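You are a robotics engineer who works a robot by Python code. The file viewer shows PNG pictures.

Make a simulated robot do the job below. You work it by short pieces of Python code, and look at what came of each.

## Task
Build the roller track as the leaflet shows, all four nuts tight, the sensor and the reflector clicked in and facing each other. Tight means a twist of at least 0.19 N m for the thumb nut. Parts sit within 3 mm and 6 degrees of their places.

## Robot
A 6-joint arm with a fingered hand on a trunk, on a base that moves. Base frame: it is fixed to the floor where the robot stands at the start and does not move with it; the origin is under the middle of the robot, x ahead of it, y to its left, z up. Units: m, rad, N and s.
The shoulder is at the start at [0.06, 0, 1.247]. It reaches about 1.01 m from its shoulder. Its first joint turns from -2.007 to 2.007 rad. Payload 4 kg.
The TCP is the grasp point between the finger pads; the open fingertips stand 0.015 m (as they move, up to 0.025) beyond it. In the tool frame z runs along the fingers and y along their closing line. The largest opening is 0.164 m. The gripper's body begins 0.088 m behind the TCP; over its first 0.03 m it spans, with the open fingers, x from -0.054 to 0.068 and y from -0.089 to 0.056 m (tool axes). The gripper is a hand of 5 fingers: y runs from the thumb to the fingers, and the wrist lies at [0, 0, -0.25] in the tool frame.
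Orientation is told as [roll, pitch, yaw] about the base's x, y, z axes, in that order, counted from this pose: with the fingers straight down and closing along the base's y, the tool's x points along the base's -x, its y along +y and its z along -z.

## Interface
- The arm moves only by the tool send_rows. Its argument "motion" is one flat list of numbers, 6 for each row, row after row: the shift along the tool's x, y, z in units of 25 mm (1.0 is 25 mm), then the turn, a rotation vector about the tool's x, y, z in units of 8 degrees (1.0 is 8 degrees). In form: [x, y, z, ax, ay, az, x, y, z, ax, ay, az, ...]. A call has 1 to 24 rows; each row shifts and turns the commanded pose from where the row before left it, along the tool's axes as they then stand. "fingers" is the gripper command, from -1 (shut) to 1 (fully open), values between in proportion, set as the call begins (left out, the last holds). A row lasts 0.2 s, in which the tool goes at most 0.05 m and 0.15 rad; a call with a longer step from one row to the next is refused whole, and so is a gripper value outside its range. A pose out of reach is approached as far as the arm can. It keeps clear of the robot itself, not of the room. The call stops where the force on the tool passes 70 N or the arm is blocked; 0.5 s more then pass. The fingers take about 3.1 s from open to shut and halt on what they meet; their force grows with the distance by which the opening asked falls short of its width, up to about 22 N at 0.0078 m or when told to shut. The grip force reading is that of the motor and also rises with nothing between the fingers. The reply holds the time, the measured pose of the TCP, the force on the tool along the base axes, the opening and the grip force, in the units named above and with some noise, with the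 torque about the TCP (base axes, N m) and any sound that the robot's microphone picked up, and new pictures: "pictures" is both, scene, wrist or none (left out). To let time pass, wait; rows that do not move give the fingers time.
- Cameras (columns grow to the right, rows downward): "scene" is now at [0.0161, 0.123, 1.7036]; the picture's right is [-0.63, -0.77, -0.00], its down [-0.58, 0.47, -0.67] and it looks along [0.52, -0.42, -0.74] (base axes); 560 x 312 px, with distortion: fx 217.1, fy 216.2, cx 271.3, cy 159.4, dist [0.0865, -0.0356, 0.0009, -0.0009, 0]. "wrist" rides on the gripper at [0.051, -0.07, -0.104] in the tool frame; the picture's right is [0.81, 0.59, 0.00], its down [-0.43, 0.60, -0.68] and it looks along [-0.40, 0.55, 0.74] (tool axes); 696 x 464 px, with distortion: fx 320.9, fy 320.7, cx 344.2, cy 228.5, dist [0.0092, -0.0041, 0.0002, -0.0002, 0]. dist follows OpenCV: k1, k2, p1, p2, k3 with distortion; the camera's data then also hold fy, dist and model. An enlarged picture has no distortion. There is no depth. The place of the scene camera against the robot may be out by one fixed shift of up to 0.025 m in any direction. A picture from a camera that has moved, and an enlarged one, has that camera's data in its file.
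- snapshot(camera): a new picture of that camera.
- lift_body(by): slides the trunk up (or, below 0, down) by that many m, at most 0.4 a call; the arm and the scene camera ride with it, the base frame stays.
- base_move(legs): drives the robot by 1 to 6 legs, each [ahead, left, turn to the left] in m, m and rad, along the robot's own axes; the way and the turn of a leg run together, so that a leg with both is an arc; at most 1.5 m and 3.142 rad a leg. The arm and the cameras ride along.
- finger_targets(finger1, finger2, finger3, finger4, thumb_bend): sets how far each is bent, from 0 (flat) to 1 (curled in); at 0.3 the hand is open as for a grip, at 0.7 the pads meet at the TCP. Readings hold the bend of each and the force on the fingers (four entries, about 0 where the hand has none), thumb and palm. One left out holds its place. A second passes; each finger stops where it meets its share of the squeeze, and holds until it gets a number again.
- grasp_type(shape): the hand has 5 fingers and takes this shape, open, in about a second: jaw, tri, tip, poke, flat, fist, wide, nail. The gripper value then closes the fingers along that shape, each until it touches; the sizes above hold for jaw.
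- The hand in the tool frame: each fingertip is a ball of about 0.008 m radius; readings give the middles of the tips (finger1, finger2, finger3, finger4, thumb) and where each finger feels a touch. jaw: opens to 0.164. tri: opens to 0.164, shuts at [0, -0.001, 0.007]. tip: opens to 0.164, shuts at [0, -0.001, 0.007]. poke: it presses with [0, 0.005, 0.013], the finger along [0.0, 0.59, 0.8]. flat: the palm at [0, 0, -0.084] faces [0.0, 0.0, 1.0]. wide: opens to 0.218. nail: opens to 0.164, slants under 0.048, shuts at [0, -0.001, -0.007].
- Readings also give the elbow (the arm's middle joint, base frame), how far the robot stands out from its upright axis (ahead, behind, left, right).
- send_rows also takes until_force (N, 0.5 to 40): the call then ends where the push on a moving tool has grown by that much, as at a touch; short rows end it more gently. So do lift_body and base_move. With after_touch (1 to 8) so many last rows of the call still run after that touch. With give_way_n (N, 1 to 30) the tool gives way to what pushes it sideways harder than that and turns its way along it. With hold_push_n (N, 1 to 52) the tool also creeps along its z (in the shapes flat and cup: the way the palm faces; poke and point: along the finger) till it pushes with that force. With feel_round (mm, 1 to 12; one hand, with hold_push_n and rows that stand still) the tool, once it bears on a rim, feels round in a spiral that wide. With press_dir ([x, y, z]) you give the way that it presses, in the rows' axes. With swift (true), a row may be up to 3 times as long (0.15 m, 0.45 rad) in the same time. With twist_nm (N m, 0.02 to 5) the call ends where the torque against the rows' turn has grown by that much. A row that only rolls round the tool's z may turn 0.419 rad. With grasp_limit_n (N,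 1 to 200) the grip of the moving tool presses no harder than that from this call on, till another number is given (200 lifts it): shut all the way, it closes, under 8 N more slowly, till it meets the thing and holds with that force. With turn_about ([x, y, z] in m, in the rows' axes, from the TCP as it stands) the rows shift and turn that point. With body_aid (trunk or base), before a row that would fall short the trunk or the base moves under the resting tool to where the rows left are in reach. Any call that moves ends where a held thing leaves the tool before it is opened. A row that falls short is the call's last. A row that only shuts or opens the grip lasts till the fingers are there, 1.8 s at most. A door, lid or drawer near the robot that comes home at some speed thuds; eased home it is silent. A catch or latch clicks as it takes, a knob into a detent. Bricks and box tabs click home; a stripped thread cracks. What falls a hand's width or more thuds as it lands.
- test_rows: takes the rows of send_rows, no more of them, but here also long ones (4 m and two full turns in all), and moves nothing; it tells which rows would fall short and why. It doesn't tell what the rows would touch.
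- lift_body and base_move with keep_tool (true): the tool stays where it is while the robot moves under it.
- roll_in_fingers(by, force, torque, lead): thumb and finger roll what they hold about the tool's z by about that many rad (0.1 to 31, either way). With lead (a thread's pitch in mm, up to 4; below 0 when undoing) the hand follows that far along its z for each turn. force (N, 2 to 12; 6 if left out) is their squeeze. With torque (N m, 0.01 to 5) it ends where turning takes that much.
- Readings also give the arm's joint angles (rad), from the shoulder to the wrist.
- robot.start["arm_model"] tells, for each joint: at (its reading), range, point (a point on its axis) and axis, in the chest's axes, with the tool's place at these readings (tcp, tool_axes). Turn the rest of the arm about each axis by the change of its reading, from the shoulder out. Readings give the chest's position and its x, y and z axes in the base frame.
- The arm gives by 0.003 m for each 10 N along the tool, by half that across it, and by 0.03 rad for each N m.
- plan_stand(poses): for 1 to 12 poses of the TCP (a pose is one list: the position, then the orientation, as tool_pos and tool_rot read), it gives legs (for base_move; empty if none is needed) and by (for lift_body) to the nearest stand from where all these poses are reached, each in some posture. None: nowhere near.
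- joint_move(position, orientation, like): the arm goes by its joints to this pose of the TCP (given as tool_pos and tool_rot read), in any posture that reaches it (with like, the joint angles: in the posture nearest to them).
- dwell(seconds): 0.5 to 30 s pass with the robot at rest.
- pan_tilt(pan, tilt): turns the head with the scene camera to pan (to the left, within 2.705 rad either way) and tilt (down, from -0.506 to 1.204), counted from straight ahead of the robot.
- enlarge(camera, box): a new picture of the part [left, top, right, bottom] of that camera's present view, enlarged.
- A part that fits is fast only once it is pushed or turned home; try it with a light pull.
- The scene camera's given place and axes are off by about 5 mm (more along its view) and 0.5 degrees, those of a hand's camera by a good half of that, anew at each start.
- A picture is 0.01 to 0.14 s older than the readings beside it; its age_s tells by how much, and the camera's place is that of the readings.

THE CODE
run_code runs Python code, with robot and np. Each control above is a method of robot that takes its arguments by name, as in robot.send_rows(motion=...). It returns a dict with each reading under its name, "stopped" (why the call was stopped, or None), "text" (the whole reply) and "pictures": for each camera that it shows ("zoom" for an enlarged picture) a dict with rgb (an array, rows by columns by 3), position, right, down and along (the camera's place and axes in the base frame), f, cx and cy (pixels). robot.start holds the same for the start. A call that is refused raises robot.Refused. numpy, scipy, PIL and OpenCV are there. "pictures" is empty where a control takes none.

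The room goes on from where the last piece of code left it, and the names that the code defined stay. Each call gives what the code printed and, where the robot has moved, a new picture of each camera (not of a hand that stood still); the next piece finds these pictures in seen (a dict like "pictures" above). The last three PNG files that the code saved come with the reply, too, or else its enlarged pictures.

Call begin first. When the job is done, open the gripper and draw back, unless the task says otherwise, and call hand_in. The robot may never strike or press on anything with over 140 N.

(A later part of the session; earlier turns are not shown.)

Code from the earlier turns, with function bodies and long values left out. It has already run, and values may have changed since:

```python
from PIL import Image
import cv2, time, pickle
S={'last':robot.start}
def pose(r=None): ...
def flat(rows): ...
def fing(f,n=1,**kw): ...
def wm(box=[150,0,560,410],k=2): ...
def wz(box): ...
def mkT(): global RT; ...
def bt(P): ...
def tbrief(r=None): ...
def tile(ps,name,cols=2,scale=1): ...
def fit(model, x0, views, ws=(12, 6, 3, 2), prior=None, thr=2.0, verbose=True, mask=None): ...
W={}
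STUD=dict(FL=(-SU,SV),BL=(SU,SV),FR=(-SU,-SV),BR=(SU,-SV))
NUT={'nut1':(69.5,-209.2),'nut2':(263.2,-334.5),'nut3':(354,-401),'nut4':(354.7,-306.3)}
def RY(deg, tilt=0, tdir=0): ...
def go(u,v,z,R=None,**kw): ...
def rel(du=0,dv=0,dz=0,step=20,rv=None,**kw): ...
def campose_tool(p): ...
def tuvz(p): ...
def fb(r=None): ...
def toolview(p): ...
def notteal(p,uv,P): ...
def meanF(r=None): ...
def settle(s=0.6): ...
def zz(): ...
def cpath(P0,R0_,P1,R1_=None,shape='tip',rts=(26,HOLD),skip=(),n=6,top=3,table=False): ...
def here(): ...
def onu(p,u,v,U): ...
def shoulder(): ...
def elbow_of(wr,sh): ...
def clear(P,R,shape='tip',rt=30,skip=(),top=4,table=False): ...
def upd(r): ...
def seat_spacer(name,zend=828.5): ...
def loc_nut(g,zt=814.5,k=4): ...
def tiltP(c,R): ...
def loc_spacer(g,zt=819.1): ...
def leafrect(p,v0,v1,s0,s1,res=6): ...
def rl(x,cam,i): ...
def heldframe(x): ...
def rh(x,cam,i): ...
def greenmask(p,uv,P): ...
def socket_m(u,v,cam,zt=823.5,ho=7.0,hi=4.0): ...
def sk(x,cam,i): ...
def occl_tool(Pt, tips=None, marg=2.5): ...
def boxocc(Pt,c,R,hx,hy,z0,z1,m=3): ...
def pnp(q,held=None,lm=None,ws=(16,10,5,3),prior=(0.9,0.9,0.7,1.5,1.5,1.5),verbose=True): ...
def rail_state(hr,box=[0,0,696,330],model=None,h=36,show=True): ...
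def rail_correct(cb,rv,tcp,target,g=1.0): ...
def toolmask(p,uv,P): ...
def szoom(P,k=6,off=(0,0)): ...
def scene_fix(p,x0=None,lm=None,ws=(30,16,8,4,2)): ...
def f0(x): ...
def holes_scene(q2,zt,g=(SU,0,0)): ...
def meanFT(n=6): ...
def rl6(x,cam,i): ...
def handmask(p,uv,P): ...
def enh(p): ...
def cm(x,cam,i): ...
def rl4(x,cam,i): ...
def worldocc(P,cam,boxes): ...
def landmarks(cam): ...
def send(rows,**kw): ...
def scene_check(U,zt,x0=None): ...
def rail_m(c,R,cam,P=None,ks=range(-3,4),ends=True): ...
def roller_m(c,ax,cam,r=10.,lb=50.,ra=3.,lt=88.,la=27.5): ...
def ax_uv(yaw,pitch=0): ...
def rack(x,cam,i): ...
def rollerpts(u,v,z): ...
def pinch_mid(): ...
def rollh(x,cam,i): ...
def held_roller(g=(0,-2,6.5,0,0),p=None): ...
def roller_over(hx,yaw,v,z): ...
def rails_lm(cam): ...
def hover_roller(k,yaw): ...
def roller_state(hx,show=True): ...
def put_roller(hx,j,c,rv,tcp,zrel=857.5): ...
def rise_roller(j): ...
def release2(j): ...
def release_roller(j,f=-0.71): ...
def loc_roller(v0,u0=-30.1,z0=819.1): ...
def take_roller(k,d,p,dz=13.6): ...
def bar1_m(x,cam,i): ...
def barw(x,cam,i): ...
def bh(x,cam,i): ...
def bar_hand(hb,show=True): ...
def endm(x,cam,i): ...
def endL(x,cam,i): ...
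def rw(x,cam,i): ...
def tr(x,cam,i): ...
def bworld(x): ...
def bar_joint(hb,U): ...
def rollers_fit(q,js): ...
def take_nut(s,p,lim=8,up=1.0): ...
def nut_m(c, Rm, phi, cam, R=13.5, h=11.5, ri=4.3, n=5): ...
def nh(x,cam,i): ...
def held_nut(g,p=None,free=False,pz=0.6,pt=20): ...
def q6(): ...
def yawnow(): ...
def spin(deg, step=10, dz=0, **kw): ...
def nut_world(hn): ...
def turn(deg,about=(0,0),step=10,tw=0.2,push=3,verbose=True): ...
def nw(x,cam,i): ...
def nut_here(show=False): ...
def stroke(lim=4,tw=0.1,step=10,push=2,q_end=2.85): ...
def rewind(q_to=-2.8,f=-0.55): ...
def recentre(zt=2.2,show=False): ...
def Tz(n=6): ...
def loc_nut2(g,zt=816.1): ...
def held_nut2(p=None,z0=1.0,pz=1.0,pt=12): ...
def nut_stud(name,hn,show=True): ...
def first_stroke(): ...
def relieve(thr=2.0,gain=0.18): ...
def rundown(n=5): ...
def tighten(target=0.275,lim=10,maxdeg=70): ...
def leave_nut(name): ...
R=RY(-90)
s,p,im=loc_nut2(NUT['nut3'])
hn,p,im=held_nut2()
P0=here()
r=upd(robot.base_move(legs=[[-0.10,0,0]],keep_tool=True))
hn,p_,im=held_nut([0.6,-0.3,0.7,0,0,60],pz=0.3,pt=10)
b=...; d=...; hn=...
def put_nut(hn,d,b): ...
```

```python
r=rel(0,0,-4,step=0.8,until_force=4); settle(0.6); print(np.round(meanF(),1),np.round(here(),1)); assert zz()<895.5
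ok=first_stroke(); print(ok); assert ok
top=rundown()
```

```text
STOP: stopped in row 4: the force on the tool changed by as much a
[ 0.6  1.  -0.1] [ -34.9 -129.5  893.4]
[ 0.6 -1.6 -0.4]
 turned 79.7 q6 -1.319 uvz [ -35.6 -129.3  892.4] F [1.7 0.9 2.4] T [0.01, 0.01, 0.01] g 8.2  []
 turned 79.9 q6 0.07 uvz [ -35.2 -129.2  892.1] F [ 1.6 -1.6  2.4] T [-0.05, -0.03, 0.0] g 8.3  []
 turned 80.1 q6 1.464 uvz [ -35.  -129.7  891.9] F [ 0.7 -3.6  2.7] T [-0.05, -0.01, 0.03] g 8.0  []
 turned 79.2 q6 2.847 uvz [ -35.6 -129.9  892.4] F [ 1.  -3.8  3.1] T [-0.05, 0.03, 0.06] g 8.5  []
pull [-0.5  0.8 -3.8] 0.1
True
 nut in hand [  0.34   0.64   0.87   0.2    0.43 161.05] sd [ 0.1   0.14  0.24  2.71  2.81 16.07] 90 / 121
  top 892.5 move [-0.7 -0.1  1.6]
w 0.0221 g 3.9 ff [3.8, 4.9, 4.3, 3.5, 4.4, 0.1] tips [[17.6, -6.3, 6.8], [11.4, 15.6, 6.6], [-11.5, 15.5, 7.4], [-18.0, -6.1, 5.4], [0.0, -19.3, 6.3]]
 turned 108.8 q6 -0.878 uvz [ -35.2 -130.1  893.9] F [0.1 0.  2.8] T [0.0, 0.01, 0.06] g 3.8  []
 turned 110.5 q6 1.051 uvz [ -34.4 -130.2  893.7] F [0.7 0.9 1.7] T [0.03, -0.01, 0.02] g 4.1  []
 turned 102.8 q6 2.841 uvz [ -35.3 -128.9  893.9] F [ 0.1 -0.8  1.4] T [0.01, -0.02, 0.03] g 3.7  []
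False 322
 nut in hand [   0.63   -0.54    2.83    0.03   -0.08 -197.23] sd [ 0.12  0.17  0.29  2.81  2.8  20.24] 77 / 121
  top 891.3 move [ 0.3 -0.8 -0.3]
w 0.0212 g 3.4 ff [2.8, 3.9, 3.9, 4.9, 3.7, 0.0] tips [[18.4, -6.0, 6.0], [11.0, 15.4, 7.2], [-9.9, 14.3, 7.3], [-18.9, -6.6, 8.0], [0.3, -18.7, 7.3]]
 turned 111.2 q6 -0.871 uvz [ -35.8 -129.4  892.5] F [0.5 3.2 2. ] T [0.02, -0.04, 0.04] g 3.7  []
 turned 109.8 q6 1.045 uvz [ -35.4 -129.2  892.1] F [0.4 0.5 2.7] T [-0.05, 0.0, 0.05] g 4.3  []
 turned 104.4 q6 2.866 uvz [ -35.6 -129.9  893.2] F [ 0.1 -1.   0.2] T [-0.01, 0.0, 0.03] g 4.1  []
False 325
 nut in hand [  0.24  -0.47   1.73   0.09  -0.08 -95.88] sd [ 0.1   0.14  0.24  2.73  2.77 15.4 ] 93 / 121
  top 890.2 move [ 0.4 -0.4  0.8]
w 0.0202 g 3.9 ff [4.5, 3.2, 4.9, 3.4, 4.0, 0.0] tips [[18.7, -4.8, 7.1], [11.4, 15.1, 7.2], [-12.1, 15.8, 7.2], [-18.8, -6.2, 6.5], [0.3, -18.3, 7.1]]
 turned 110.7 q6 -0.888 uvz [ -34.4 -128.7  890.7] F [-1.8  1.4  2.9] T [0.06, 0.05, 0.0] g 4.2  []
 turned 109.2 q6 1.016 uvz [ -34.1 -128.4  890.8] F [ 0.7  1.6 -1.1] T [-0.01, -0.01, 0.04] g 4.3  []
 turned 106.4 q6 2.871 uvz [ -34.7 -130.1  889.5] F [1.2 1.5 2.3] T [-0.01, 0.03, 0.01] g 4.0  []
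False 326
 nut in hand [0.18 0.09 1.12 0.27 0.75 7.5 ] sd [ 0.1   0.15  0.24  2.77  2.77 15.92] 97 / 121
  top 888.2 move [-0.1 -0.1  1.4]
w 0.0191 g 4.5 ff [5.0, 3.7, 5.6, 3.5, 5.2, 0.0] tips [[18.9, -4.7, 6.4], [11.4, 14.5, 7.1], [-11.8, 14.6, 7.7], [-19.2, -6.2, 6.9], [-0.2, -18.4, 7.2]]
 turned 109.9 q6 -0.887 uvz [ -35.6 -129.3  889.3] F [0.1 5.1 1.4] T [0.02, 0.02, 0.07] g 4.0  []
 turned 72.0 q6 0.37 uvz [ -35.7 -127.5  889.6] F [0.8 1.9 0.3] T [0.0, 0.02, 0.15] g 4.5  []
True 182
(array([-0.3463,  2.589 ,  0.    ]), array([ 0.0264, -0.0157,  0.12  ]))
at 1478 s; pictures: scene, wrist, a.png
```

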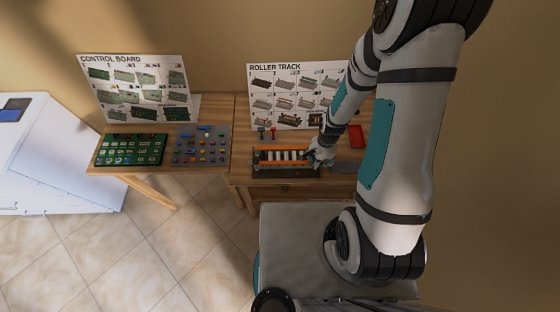

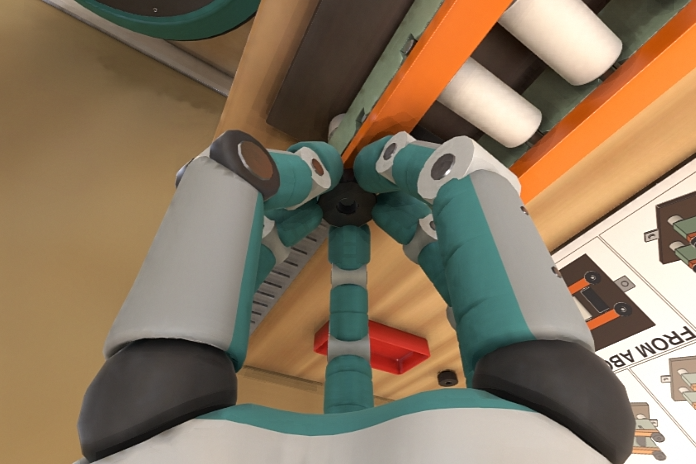

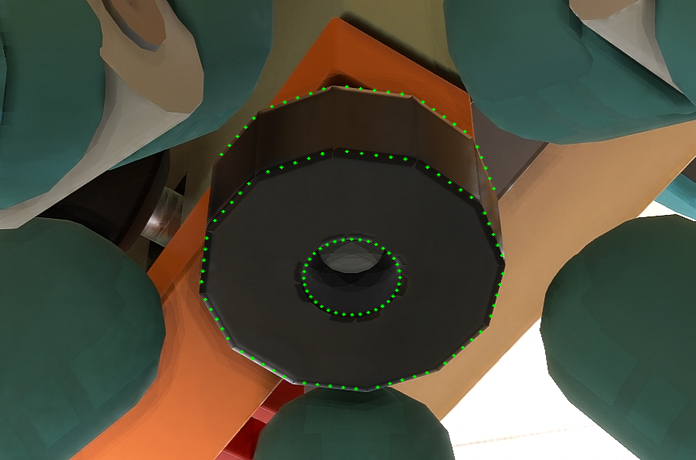

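```python
log=tighten(); leave_nut('FR')
R=RY(-90)
go(-36,-128,948,step=0.015); go(120,-330,945,R,step=0.025); go(200,-369,900,R,step=0.02)
print(cpath((200,-369,900),R,(*NUT['nut4'],855),shape='jaw',rts=(28,),skip=('nut4',)))
go(*NUT['nut4'],855,R,step=0.015); fing(-0.5); settle(0.8); fb()
s,p,im=loc_nut2(NUT['nut4']); Image.fromarray(im).save('b.png')
```

```text
[(0.0, 0.167), (8.0, 0.205), (15.9, 0.227), (19.5, 0.231), (22.7, 0.249), (26.7, 0.272), (32.1, 0.272), (34.9, 0.28)] [1.3 0.8 0. ]
free (np.float64(0.007499999999999999), array([ 0.0318, -0.0224,  0.0125]))
 nut in hand [   0.16    0.8     1.6     0.64   -0.   -105.81] sd [ 0.1   0.14  0.24  2.74  2.73 15.48] 97 / 121
top 887.8393311546439
[(39.6, 'tray', 'f5.2'), (40.2, 'leaflet', 'f1.0'), (63.2, 'wallR', 'f4.0')]
w 0.0399 g 0.1 ff [0.1, 0.1, 0.0, 0.0, 0.0, 0.0] tips [[26.9, -8.7, 7.4], [16.2, 22.3, 6.8], [-16.8, 22.8, 6.9], [-27.8, -8.8, 6.6], [-0.3, -28.7, 6.8]]
 nut [ 272.79 -369.24  816.31  359.86] 75 / 121 tcp [ 272.4 -370.   855.1]
at 1530 s; pictures: scene, wrist, a.png, b.png
```

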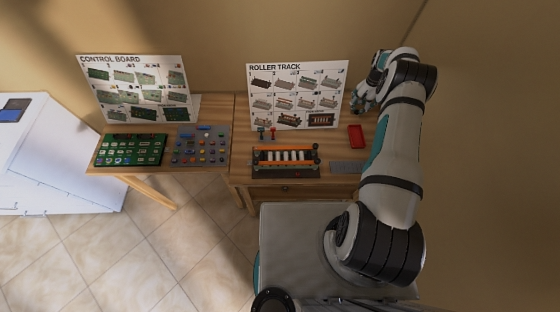

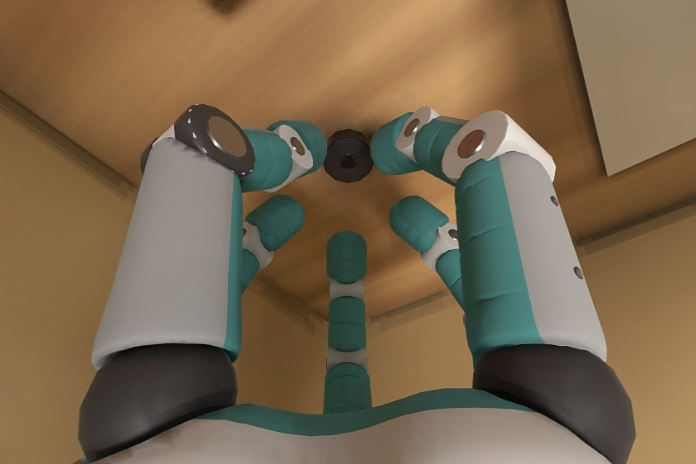

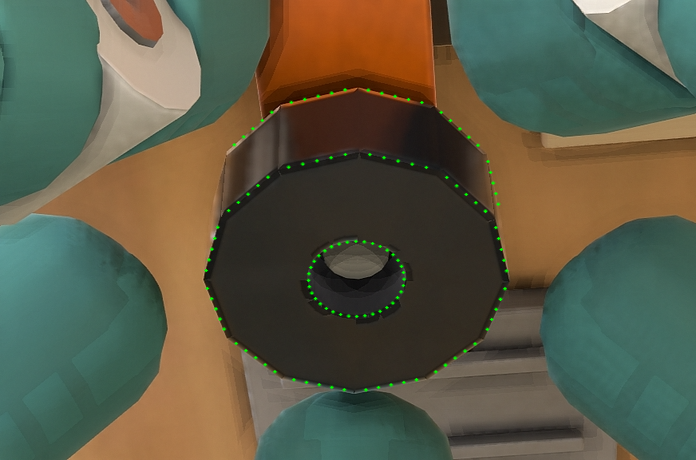

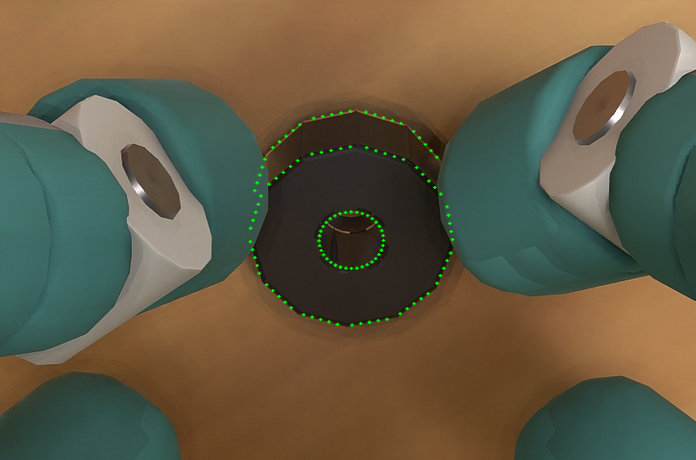

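```python
take_nut(s,p,up=1.2); del W['nut4']
hn,p,im=held_nut2(); 
print(sorted(sum([clear(np.array([*STUD['BL'],889.]),RY(y),'jaw',27,skip=('studBL','bar1','bar2','railB','railF','slot3','spBL'),top=2) for y in range(110,-235,-15)],[]))[:3])
go(265,-368,880,R,step=0.01); go(200,-369,910,R,step=0.02); go(100,-300,945,R,step=0.025); go(10,-50,950,RY(0),step=0.025)
print(cpath((10,-50,950),RY(0),(36.1,128.4,945),RY(90),shape='jaw',rts=(20,)))
go(36.1,128.4,945,RY(90),step=0.025); go(36.1,128.4,930,RY(97),step=0.01); print(q6())
S['nphi']=hn[5]; dz=0.7-hn[2]
hn,p_,im=held_nut([hn[0]-0.49*dz,hn[1]+0.67*dz,0.7,0,0,hn[5]],pz=0.3,pt=10); Image.fromarray(cv2.resize(im,None,fx=1.2,fy=1.2)).save('b.png')
hn,d,b,st=nut_stud('BL',hn)
if np.linalg.norm(d)>1.2:
    rel(d[0],d[1],0,step=3); hn,d,b,st=nut_stud('BL',hn)
```

```text
STOP: stopped in row 6: the force on the tool changed by as much a
t 1534.2 uvz [ 273.9 -370.1  815.5] rot [-0.002, -0.002, -1.745] F [0.6, 0.7, 0.2] T [0.0, -0.01, -0.05] w 0.0401 g 0.1
w 0.0204 g 7.9 ff [7.3, 7.4, 7.6, 7.4, 7.7, 0.1] tips [[17.8, -6.2, 6.6], [11.2, 15.9, 6.2], [-11.3, 15.3, 6.0], [-18.3, -5.2, 7.2], [0.0, -16.8, 6.0]]
[0.2475 0.3273 0.11  ]
w 0.0209 g 8.2 ff [8.1, 7.9, 8.1, 7.8, 7.5, 0.0] tips [[17.8, -6.2, 6.6], [11.2, 15.9, 6.2], [-11.3, 15.3, 6.0], [-17.2, -6.1, 6.5], [0.0, -16.8, 6.0]]
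   56 [   1.26    0.87   -0.94   -4.69    1.43 -146.  ]
   56 [  1.3    0.8   -1.03  -4.7    2.44 362.45]
   54 [  1.3    0.81  -1.02  -4.57   1.67 354.24]
[(15.0, 'nutFL', 'f4.1'), (15.2, 'nutFL', 'f2.1'), (15.3, 'nutFL', 'f5.1')]
[(47.8, 'studBL', 'f5.2'), (55.0, 'bar1', 'f1.2'), (57.7, 'nutFL', 'f2.2')]
-2.742
 nut in hand [   0.17    2.17    0.76    1.29    3.51 -176.11] sd [ 0.13  0.19  0.28  7.88  8.28 34.71] 38 / 121
 nut in hand [  -0.05    2.45    0.8     1.9     5.55 -180.56] sd [ 0.15  0.21  0.28  8.55  9.02 52.11] 40 / 121
fit [ 35.13 127.33 883.97] sd [0.28 0.15 0.55] inl 101 / 102 med 0.07
 nut bottom [ 30.47 128.   916.72] stud [ 35.13 127.33 883.97] err [ 4.66 -0.67] tilt [-2.  3.]
 nut in hand [  -0.11    2.52    0.84    2.73    7.61 -184.69] sd [ 0.14  0.21  0.29  8.22  9.18 46.14] 40 / 121
fit [ 36.46 126.76 883.85] sd [0.29 0.15 0.55] inl 98 / 102 med 0.14
 nut bottom [ 35.99 127.67 915.52] stud [ 36.46 126.76 883.85] err [ 0.47 -0.91] tilt [-1.  2.]
at 1554 s; pictures: scene, wrist, b.png, a.png
```

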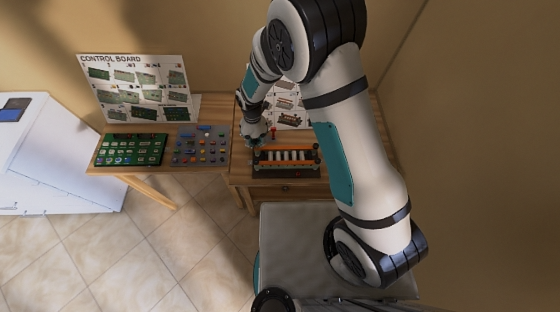

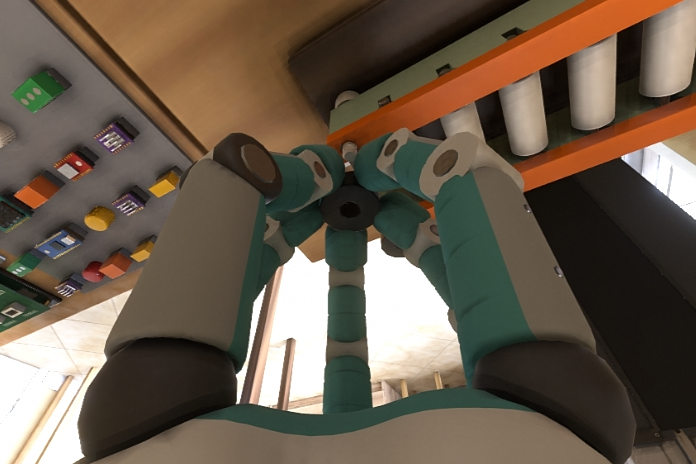

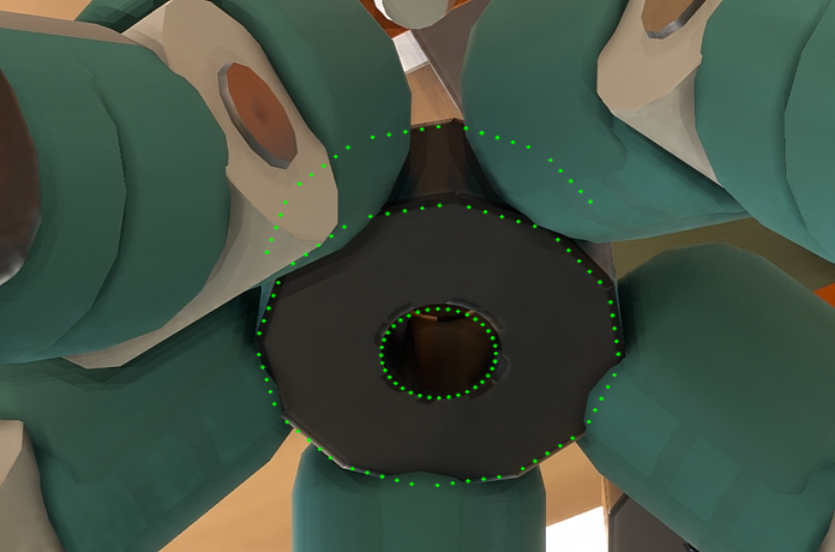

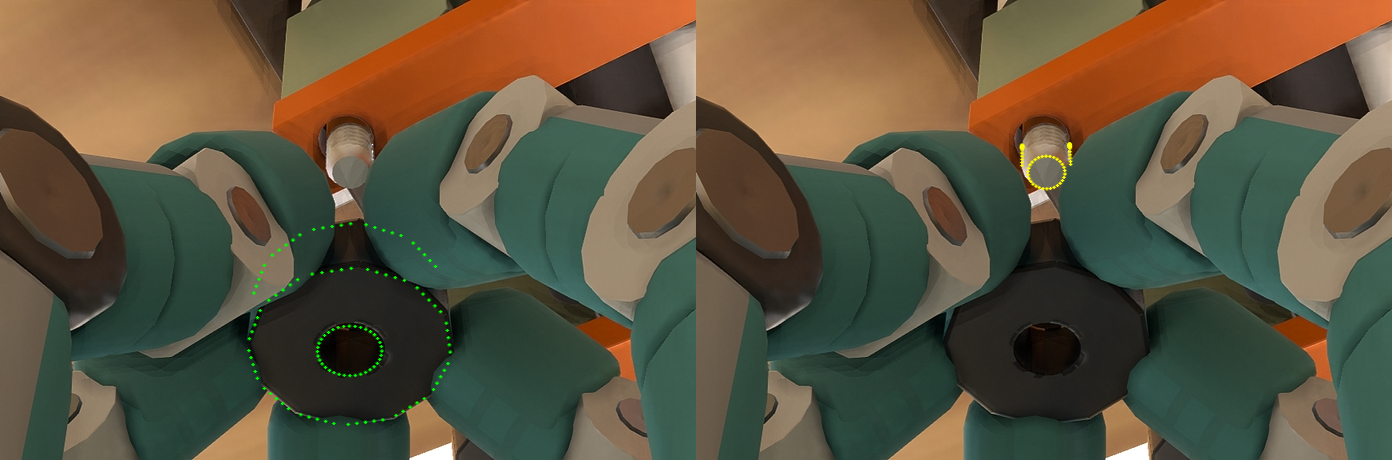

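```python
S['nphi']=360
hn,p_,im=held_nut([1.26,0.87,-0.94,0,0,360],pz=0.7,pt=10); Image.fromarray(cv2.resize(im,None,fx=1.2,fy=1.2)).save('b.png')
hn,d,b,st=nut_stud('BL',hn)
if np.linalg.norm(d)>1.3:
    rel(d[0],d[1],0,step=3); hn,d,b,st=nut_stud('BL',hn)
```

```text
nut in hand [  1.21   0.98  -1.22  -1.77  -1.3  391.23] sd [ 0.25  0.37  0.54  8.68  9.09 42.13] 28 / 121
 nut in hand [  1.33   1.31  -1.22  -1.5   -1.77 370.7 ] sd [ 0.16  0.2   0.29  9.    9.42 66.65] 42 / 121
fit [ 36.44 126.76 883.83] sd [0.29 0.15 0.55] inl 101 / 102 med 0.14
 nut bottom [ 37.37 126.39 917.58] stud [ 36.44 126.76 883.83] err [-0.93  0.36] tilt [-1.  2.]
at 1554 s; pictures: scene, wrist, b.png, a.png
```

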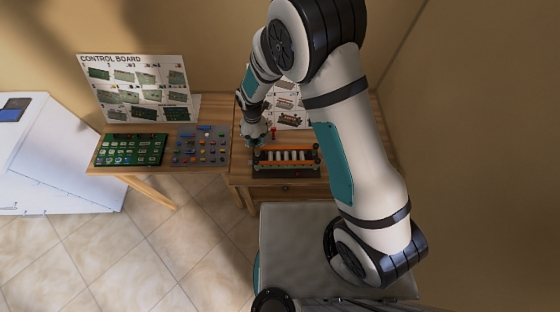

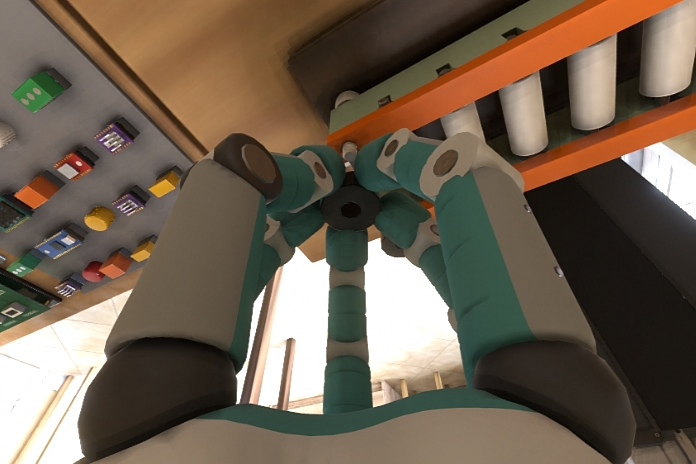

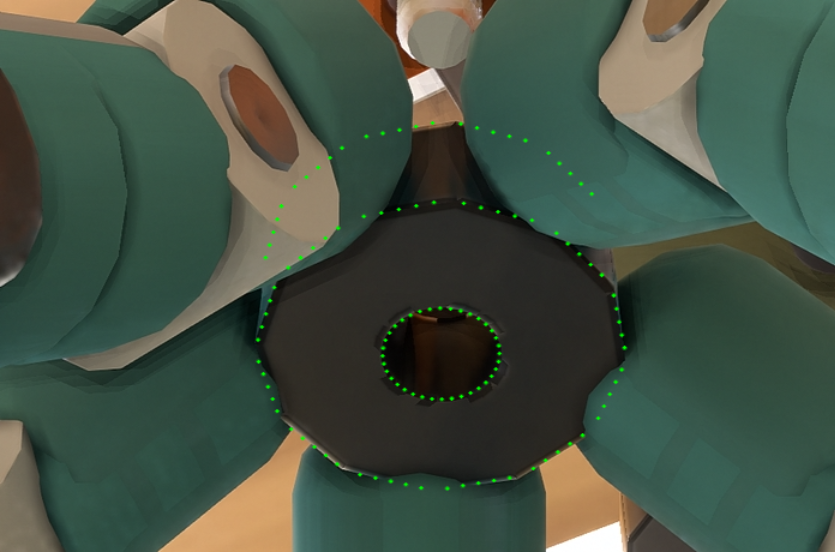

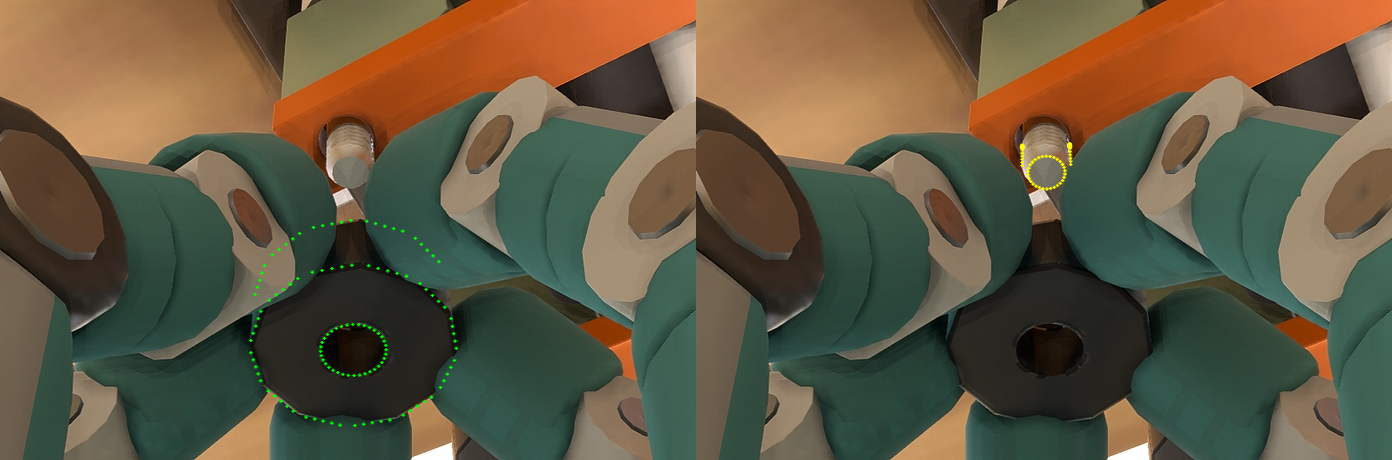

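```python
hn[2]=-0.6; b[2]-=0.6
print(put_nut(hn,np.array([-0.45,-0.1]),b))
```

```text
t 1556.6 uvz [ 38.8 126.  901.8] rot [0.0, -0.002, 1.524] F [0.8, 0.0, -1.4] T [0.01, -0.01, -0.02] w 0.0199 g 7.8
  STOP: stopped in row 7: the force on the tool changed by as much a
[-0.8  2.1 -0.9] bottom 884.2 [ 38.  127.3 896.6]
  STOP: stopped in row 6: the force on the tool changed by as much a
[-2.8  2.   1. ] bottom 880.4 [ 38.  127.4 892.8]
w 0.0202 g 7.9 ff [6.1, 8.8, 9.5, 7.8, 6.2, 0.0] tips [[17.9, -6.0, 7.5], [11.2, 15.9, 6.2], [-10.6, 16.0, 6.8], [-17.7, -5.8, 5.6], [0.0, -16.6, 6.6]]
 nut in hand [  1.2    1.98  -0.54 -13.71  -6.68 369.72] sd [ 0.22  0.33  0.49 11.75 11.49 33.05] 40 / 121
[ 36.7304 127.8847 891.7386]
879.8693050662075
at 1561 s; pictures: scene, wrist, a.png
```

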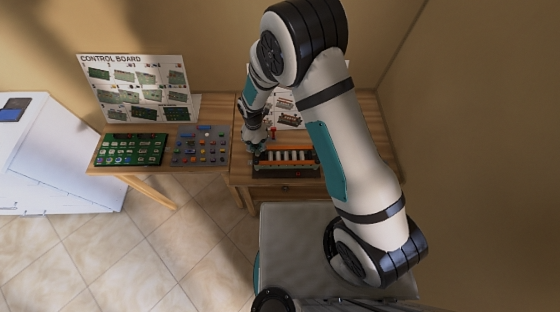

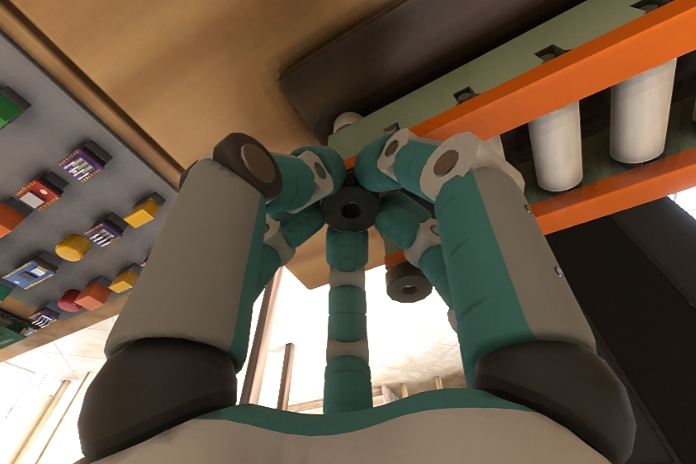

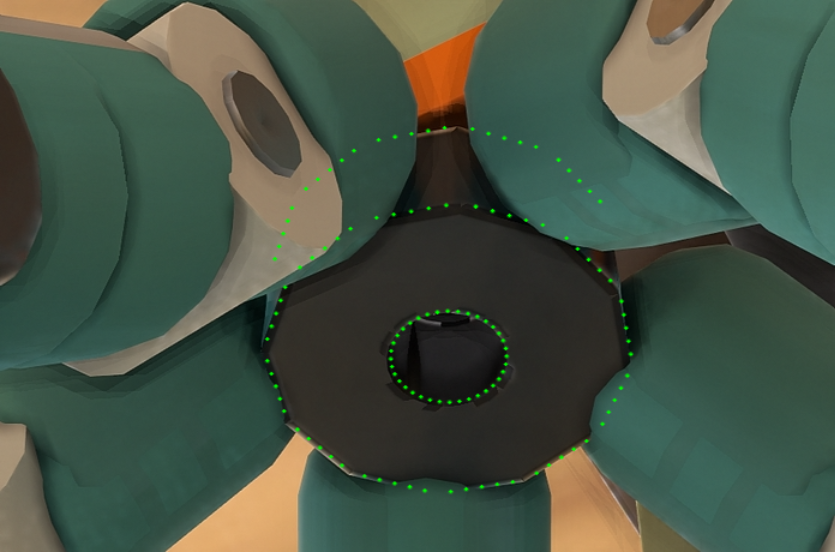

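```python
print(np.round(relieve(thr=1.5,gain=0.25),1))
while q6()<2.7:
    r=turn(min(80,np.degrees(2.85-q6())),about=(0.8,1.2),tw=0.12,push=3); assert not r['stopped']; relieve()
z0=zz(); r=rel(0,0,3,step=0.5,until_force=5); settle(0.5); F=meanF(); print('pull',np.round(F,1),round(zz()-z0,1)); rel(0,0,-1.0,step=1)
assert F[2]<-1.5
top=rundown()
```

```text
[-3.2  2.2  1.2]
 turned 80.1 q6 -1.351 uvz [ 37.3 125.1 891.7] F [-2.5  0.5  3.5] T [-0.03, 0.03, 0.0] g 7.6  []
 turned 81.0 q6 0.061 uvz [ 34.9 125.5 891.7] F [-0.9  1.   3.9] T [0.0, 0.01, 0.03] g 8.0  []
 turned 79.9 q6 1.454 uvz [ 35.9 127.2 892.1] F [-0.3  1.1  2.3] T [0.05, 0.03, 0.01] g 7.7  []
 turned 79.5 q6 2.845 uvz [ 35.2 128.9 890.6] F [1.3 0.5 1.8] T [0.01, -0.03, 0.07] g 8.3  []
  STOP: stopped in row 7: the force on the tool changed by as much a
pull [ 1.   0.1 -0.6] 0.4
Traceback (most recent call last):
  File "code193", line 5, in <module>
    assert F[2]<-1.5
           ^^^^^^^^^
AssertionError
at 1576 s; pictures: scene, wrist
```

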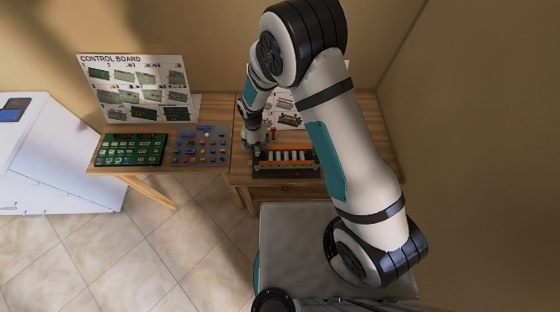

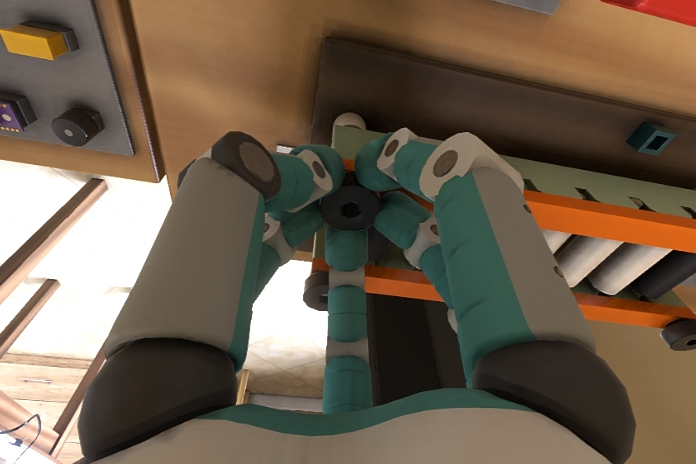

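```python
settle(0.5); print(np.round(meanF(),1),zz())
for k in range(5):
    rel(0,0,0.7,step=0.7); settle(0.5); F=meanF(); print(np.round(F,1),zz())
    if F[2]<-2.5: break
assert F[2]<-2.5
rel(0,0,-1.0,step=1)
top=rundown()
```

```text
[0.7 0.5 0.3] 890.8999999999999
[0.5 0.3 0.1] 890.8999999999999
[-0.2  0.3 -0.1] 890.9999999999999
[ 0.2  0.1 -2. ] 891.6999999999999
[ 0.6  0.3 -2. ] 891.6999999999999
[ 0.6  0.2 -4.8] 891.9999999999999
 nut in hand [  2.49   0.57   0.03  -0.44  -0.21 423.44] sd [ 0.14  0.19  0.31  2.81  2.87 22.8 ] 68 / 121
  top 892.2 move [-0.1 -2.5  2.5]
w 0.0197 g 4.4 ff [4.6, 3.8, 4.3, 4.1, 4.5, 0.0] tips [[17.5, -6.0, 7.6], [11.5, 15.5, 6.1], [-12.3, 16.3, 6.5], [-17.6, -6.2, 7.2], [-0.9, -18.1, 7.3]]
 turned 109.8 q6 -0.881 uvz [ 35.1 126.4 893.5] F [-0.5 -0.3  3.7] T [-0.05, 0.0, 0.01] g 4.2  []
 turned 109.3 q6 1.026 uvz [ 35.  126.9 893.3] F [0.8 0.6 2.2] T [0.04, 0.02, 0.02] g 3.9  []
 turned 105.0 q6 2.859 uvz [ 36.2 126.9 893.2] F [-0.4  0.7  3.3] T [-0.01, -0.02, 0.01] g 4.3  []
False 324
 nut in hand [ 0.91  0.14  1.64  0.38 -0.12 59.25] sd [ 0.1   0.13  0.22  2.78  2.75 15.4 ] 96 / 121
  top 891.8 move [ 0.  -0.9  0.9]
w 0.0203 g 3.1 ff [2.8, 4.0, 4.3, 3.7, 4.5, 0.0] tips [[16.4, -4.3, 7.0], [11.2, 15.3, 6.8], [-10.9, 16.0, 6.8], [-19.3, -6.6, 6.7], [-0.1, -18.2, 6.6]]
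 turned 110.3 q6 -0.873 uvz [ 35.4 127.2 891. ] F [-3.2  0.8  0.4] T [-0.02, 0.03, 0.01] g 3.9  []
 turned 110.1 q6 1.049 uvz [ 36.8 128.4 891.8] F [1.6 2.7 2. ] T [0.0, -0.01, 0.02] g 4.0  []
 turned 103.4 q6 2.854 uvz [ 36.2 126.9 890.6] F [ 1.1 -3.2  0.8] T [0.01, 0.03, 0.04] g 4.2  []
False 324
 nut in hand [  0.91  -0.08   1.21  -0.12  -0.03 204.7 ] sd [ 0.1   0.14  0.24  2.8   2.84 16.68] 84 / 121
  top 890.2 move [ 0.2 -0.9  1.3]
w 0.0199 g 4.4 ff [3.5, 3.4, 3.8, 4.8, 5.9, 0.0] tips [[17.7, -5.2, 7.0], [10.7, 15.9, 6.1], [-11.0, 16.5, 7.0], [-17.7, -6.0, 6.9], [0.2, -18.7, 6.6]]
 turned 109.9 q6 -0.876 uvz [ 34.9 127.3 891.4] F [-2.6  0.8  0.5] T [0.02, 0.04, 0.03] g 4.1  []
 turned 108.8 q6 1.025 uvz [ 36.6 126.7 891.6] F [-0.8  3.5  2.2] T [0.05, 0.02, -0.01] g 4.2  []
 turned 104.8 q6 2.854 uvz [ 37.7 127.7 890.6] F [-0.2  0.4  3. ] T [0.01, 0.01, 0.05] g 4.0  []
False 324
 nut in hand [  0.8   -0.03   0.6   -0.56  -0.31 359.31] sd [ 0.12  0.17  0.27  2.81  2.75 17.98] 76 / 121
  top 888.4 move [ 0.2 -0.8  1.9]
w 0.0198 g 4.2 ff [2.1, 4.1, 5.4, 4.6, 4.1, 0.0] tips [[16.7, -5.6, 6.2], [11.3, 16.4, 6.3], [-11.2, 16.4, 8.2], [-18.5, -6.1, 7.1], [-0.3, -18.8, 7.4]]
 turned 109.8 q6 -0.874 uvz [ 36.6 125.8 890.9] F [-3.1  1.4  0.1] T [0.04, 0.03, 0.06] g 4.2  []
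 turned 67.3 q6 0.3 uvz [ 35.6 127.1 891.6] F [-0.   0.7  0.4] T [0.01, 0.01, 0.08] g 4.2  []
True 177
(array([0.5837, 1.1743, 0.38  ]), array([0.0033, 0.0006, 0.1233]))
at 1656 s; pictures: scene, wrist, a.png
```

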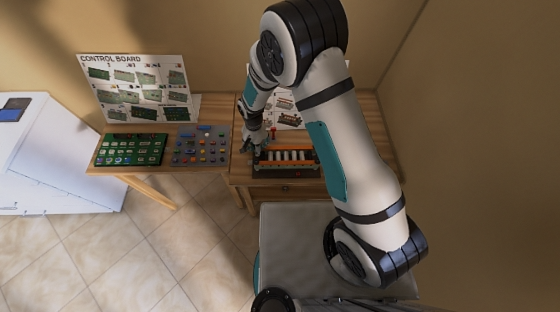

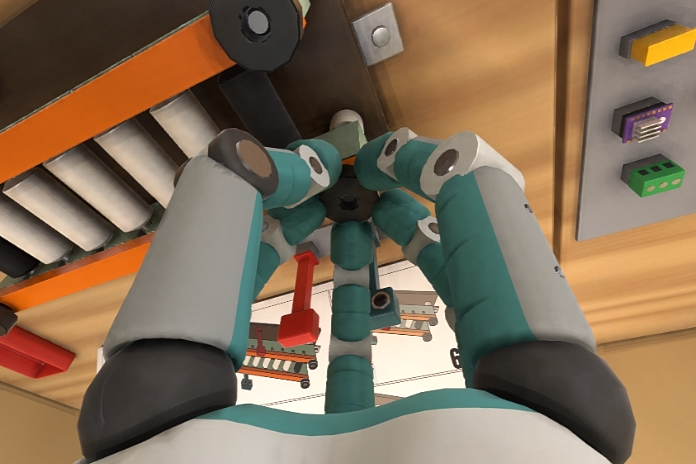

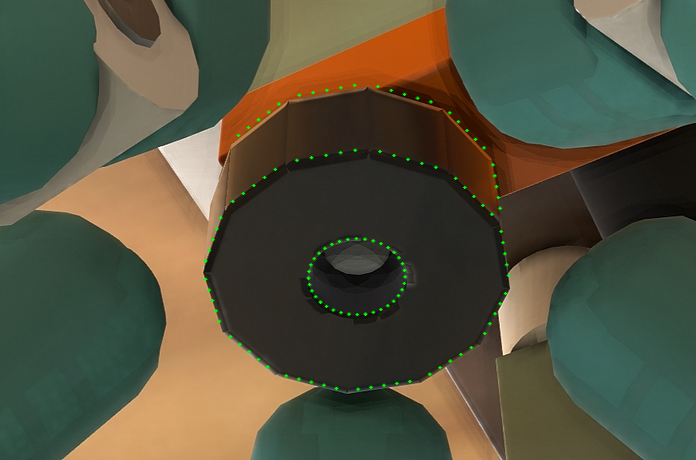

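```python
log=tighten(); leave_nut('BL'); tbrief()
go(36,128,950,step=0.012); settle(0.6)
```

```text
[(0.0, 0.13), (8.1, 0.185), (16.2, 0.2), (23.9, 0.235), (28.1, 0.247), (32.2, 0.257), (36.0, 0.272), (39.8, 0.304)] [-2.7  4.1  0.4]
free (np.float64(0.0), array([0.0763, 0.1884, 0.0675]))
 nut in hand [  0.9    0.15   2.18   0.17   0.02 161.79] sd [ 0.12  0.15  0.27  2.76  2.82 16.78] 98 / 121
top 888.7137768239525
t 1697.1 uvz [ 35.1 125.2 930.1] rot [0.003, 0.006, -2.224] F [-0.5, -0.1, -0.1] T [0.02, 0.03, -0.01] w 0.0375 g 0.0
at 1699 s; pictures: scene, wrist, a.png
```

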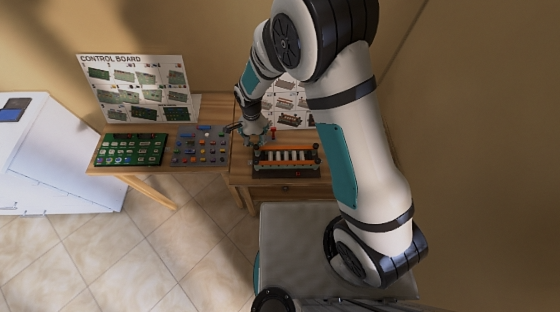

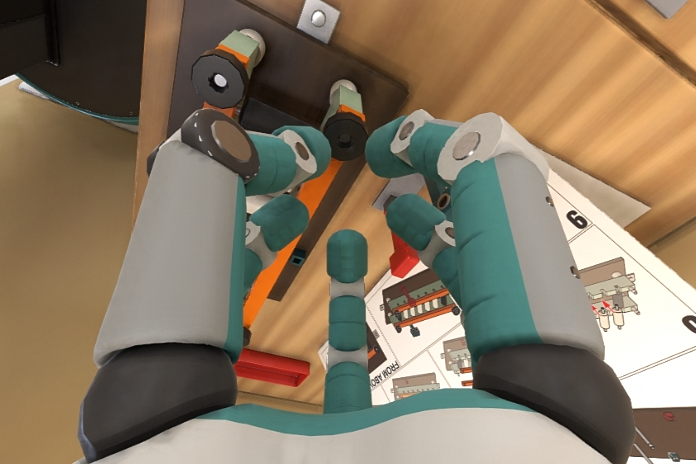

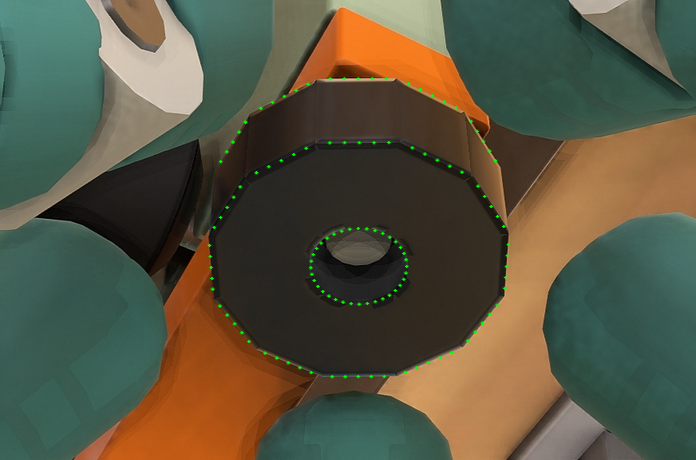

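```python
def nut_phase():
    settle(0.5); p=wz([276,150,416,243]); q=toolview(p); res=[]
    for ph in np.arange(0,523,44):
        S['nphi']=ph; x=fit(nh,[0.4,0,2,0,0,ph],[q],ws=(16,10,6,3,3,2),prior=[3,3,3,3,3,400],mask=notteal,thr=1.0,verbose=False); res.append((S['fit']['inl'],x))
    res.sort(key=lambda r:-r[0]); x=res[0][1]
    t,R=campose_tool(p); c,Rm=heldframe([*x[:5],0]); e=RT.T@R@Rm@np.array([np.cos(x[5]/1000),np.sin(x[5]/1000),0])
    a=np.degrees(np.arctan2(e[1],e[0]))%30; print('  phase',round(a,1),'inl',res[0][0],'top',round(tuvz(p)[2]-x[2],1),np.round(x[:3],1)); return a,x,p
def recheck(name,yaw,target=0.235):
    u,v=STUD[name]; go(u,v,945,RY(yaw),step=0.025); go(u,v,905,RY(yaw),step=0.012); r=go(u,v,890.5,RY(yaw),step=0.004,until_force=3); assert not r['stopped']
    recentre(zt=2.5); a0,x,p0=nut_phase()
    fing(-1,grasp_limit_n=10); send([[0]*6]*3); relieve(thr=2); y0=q6(); log=[]
    for k in range(14):
        upd(robot.send_rows(motion=flat([[0,0,0,0,0,1.0/8]]*2))); T,F=Tz(5); log.append((round(float(np.degrees(q6()-y0)),1),round(float(T),3)))
        if T>=target: break
    print(log); fing(-0.55); spin(-np.degrees(q6()-y0),step=3); a1,x,p1=nut_phase(); print(name,'nut turned',round((a0-a1+15)%30-15,1),'deg')
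    tile([p0['rgb'],p1['rgb']],'a.png'); rel(0,0,45,step=8)
recheck('FL',-110)
```

```text
nut in hand [  0.48   0.03   1.32  -0.47  -0.09 160.67] sd [ 0.1   0.14  0.22  2.71  2.76 15.2 ] 94 / 121
  top 889.0 move [0.2 0.4 1.2]
  phase 19.5 inl 96 top 889.2 [0.6 0.1 2.3]
[(3.0, 0.092), (4.3, 0.136), (6.0, 0.16), (7.9, 0.232), (9.4, 0.266)]
  phase 19.4 inl 91 top 889.9 [0.6 0.1 3.4]
FL nut turned 0.1 deg
at 1727 s; pictures: scene, wrist, a.png
```

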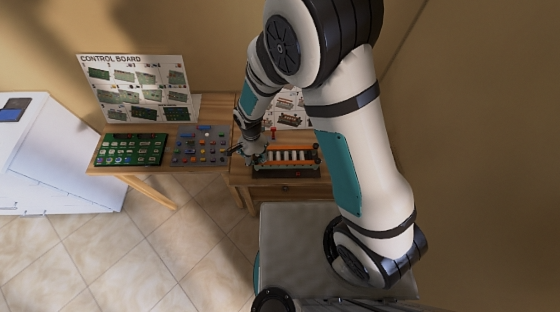

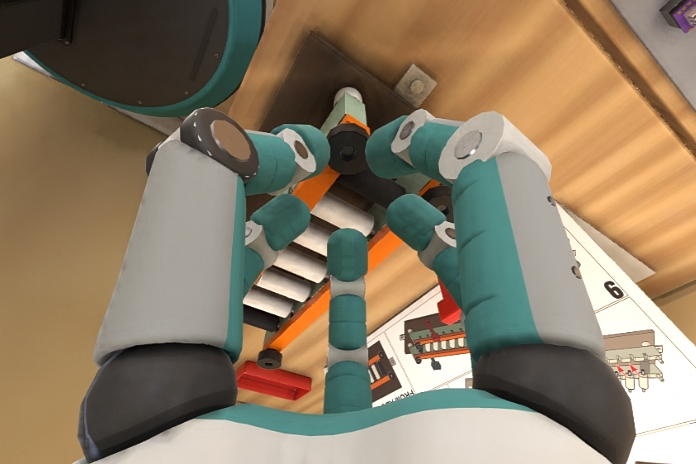

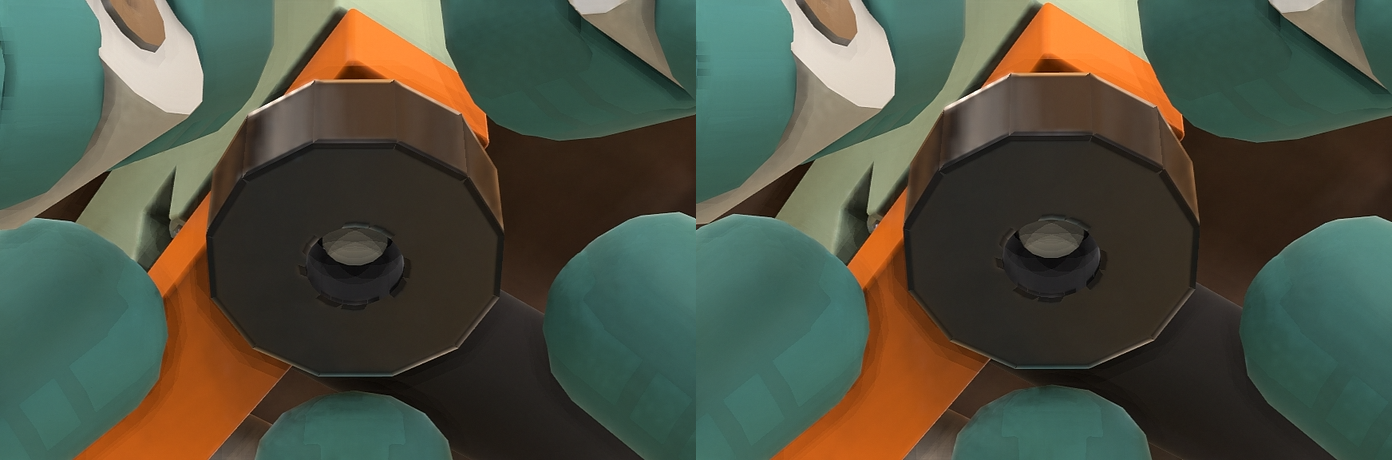

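```python
go(-36,128,948,step=0.015); recheck('BR',-110)
```

```text
nut in hand [  0.38  -1.52   2.5    0.62   0.55 162.17] sd [ 0.1   0.14  0.24  2.81  2.82 17.04] 86 / 121
  top 887.6 move [-1.3  0.9 -0. ]
  phase 18.7 inl 88 top 888.2 [0.4 0.6 2.6]
[(0.5, 0.06), (3.3, 0.14), (5.9, 0.196), (7.0, 0.242)]
  phase 18.6 inl 92 top 887.9 [1.  0.8 3.1]
BR nut turned 0.1 deg
at 1755 s; pictures: scene, wrist, a.png
```

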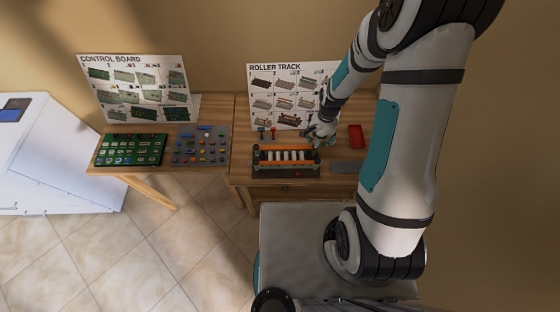

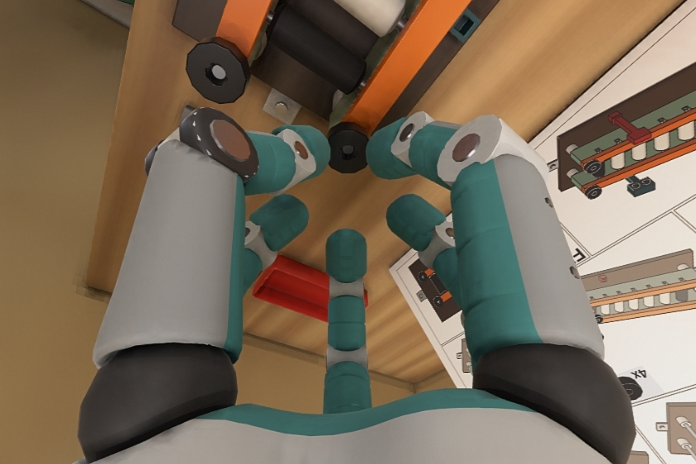

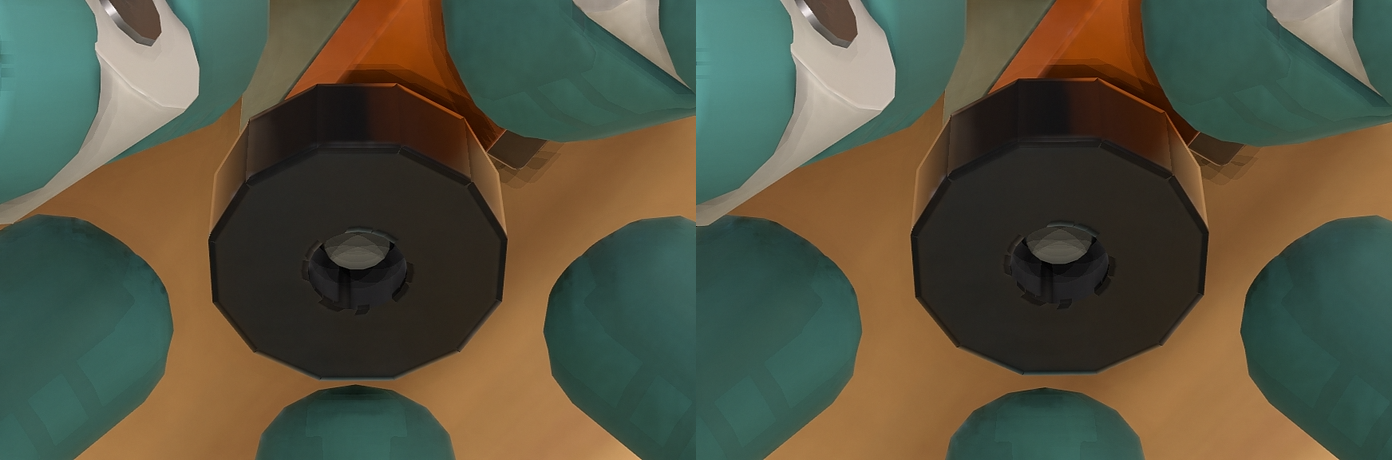

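```python
go(36,-128,950,step=0.015); fing(0.1); fb()
VP=[((100,85,940),-54),((124,95,940),-144),((135,80,940),105)]
prev=(here(),pose()[1])
for P,y in VP:
    print(cpath(prev[0],prev[1],P,RY(y),shape='jaw',rts=(52,)),clear(np.array(P,float),RY(y),'jaw',52,top=2)); prev=(P,RY(y))
SV_=[]
go(50,0,955,RY(-80),step=0.025)
for i,(P,y) in enumerate(VP):
    if i==2: go(115,80,950,RY(-20),step=0.025)
    go(*P,RY(y),step=0.02); settle(0.8); q=wm([200,30,500,300],4); SV_.append(q)
    Image.fromarray(q['rgb']).save('abc'[i]+'.png')
```

```text
w 0.09 g 0.1 ff [0.0, 0.0, 0.0, 0.0, 0.0, 0.1] tips [[50.1, -16.0, 6.9], [31.1, 42.8, 6.3], [-31.5, 43.3, 5.6], [-49.7, -16.5, 6.3], [-0.2, -52.5, 7.0]]
[(27.4, 'sensor', 'f2.2'), (29.8, 'reflector', 'f4.2'), (38.0, 'nutBL', 'f1.2')] [(27.4, 'sensor', 'f2.2'), (29.8, 'reflector', 'f4.2')]
[(26.1, 'sensor', 'f2.2'), (29.5, 'reflector', 'f3.2'), (38.0, 'nutBL', 'f1.2')] [(29.5, 'reflector', 'f3.2'), (34.0, 'sensor', 'f1.2')]
[(26.7, 'sensor', 'f4.2'), (29.5, 'reflector', 'f3.2'), (44.3, 'leaflet', 'f5.1')] [(26.9, 'sensor', 'f4.2'), (33.0, 'reflector', 'f2.2')]
at 1774 s; pictures: scene, wrist, a.png, b.png, c.png
```

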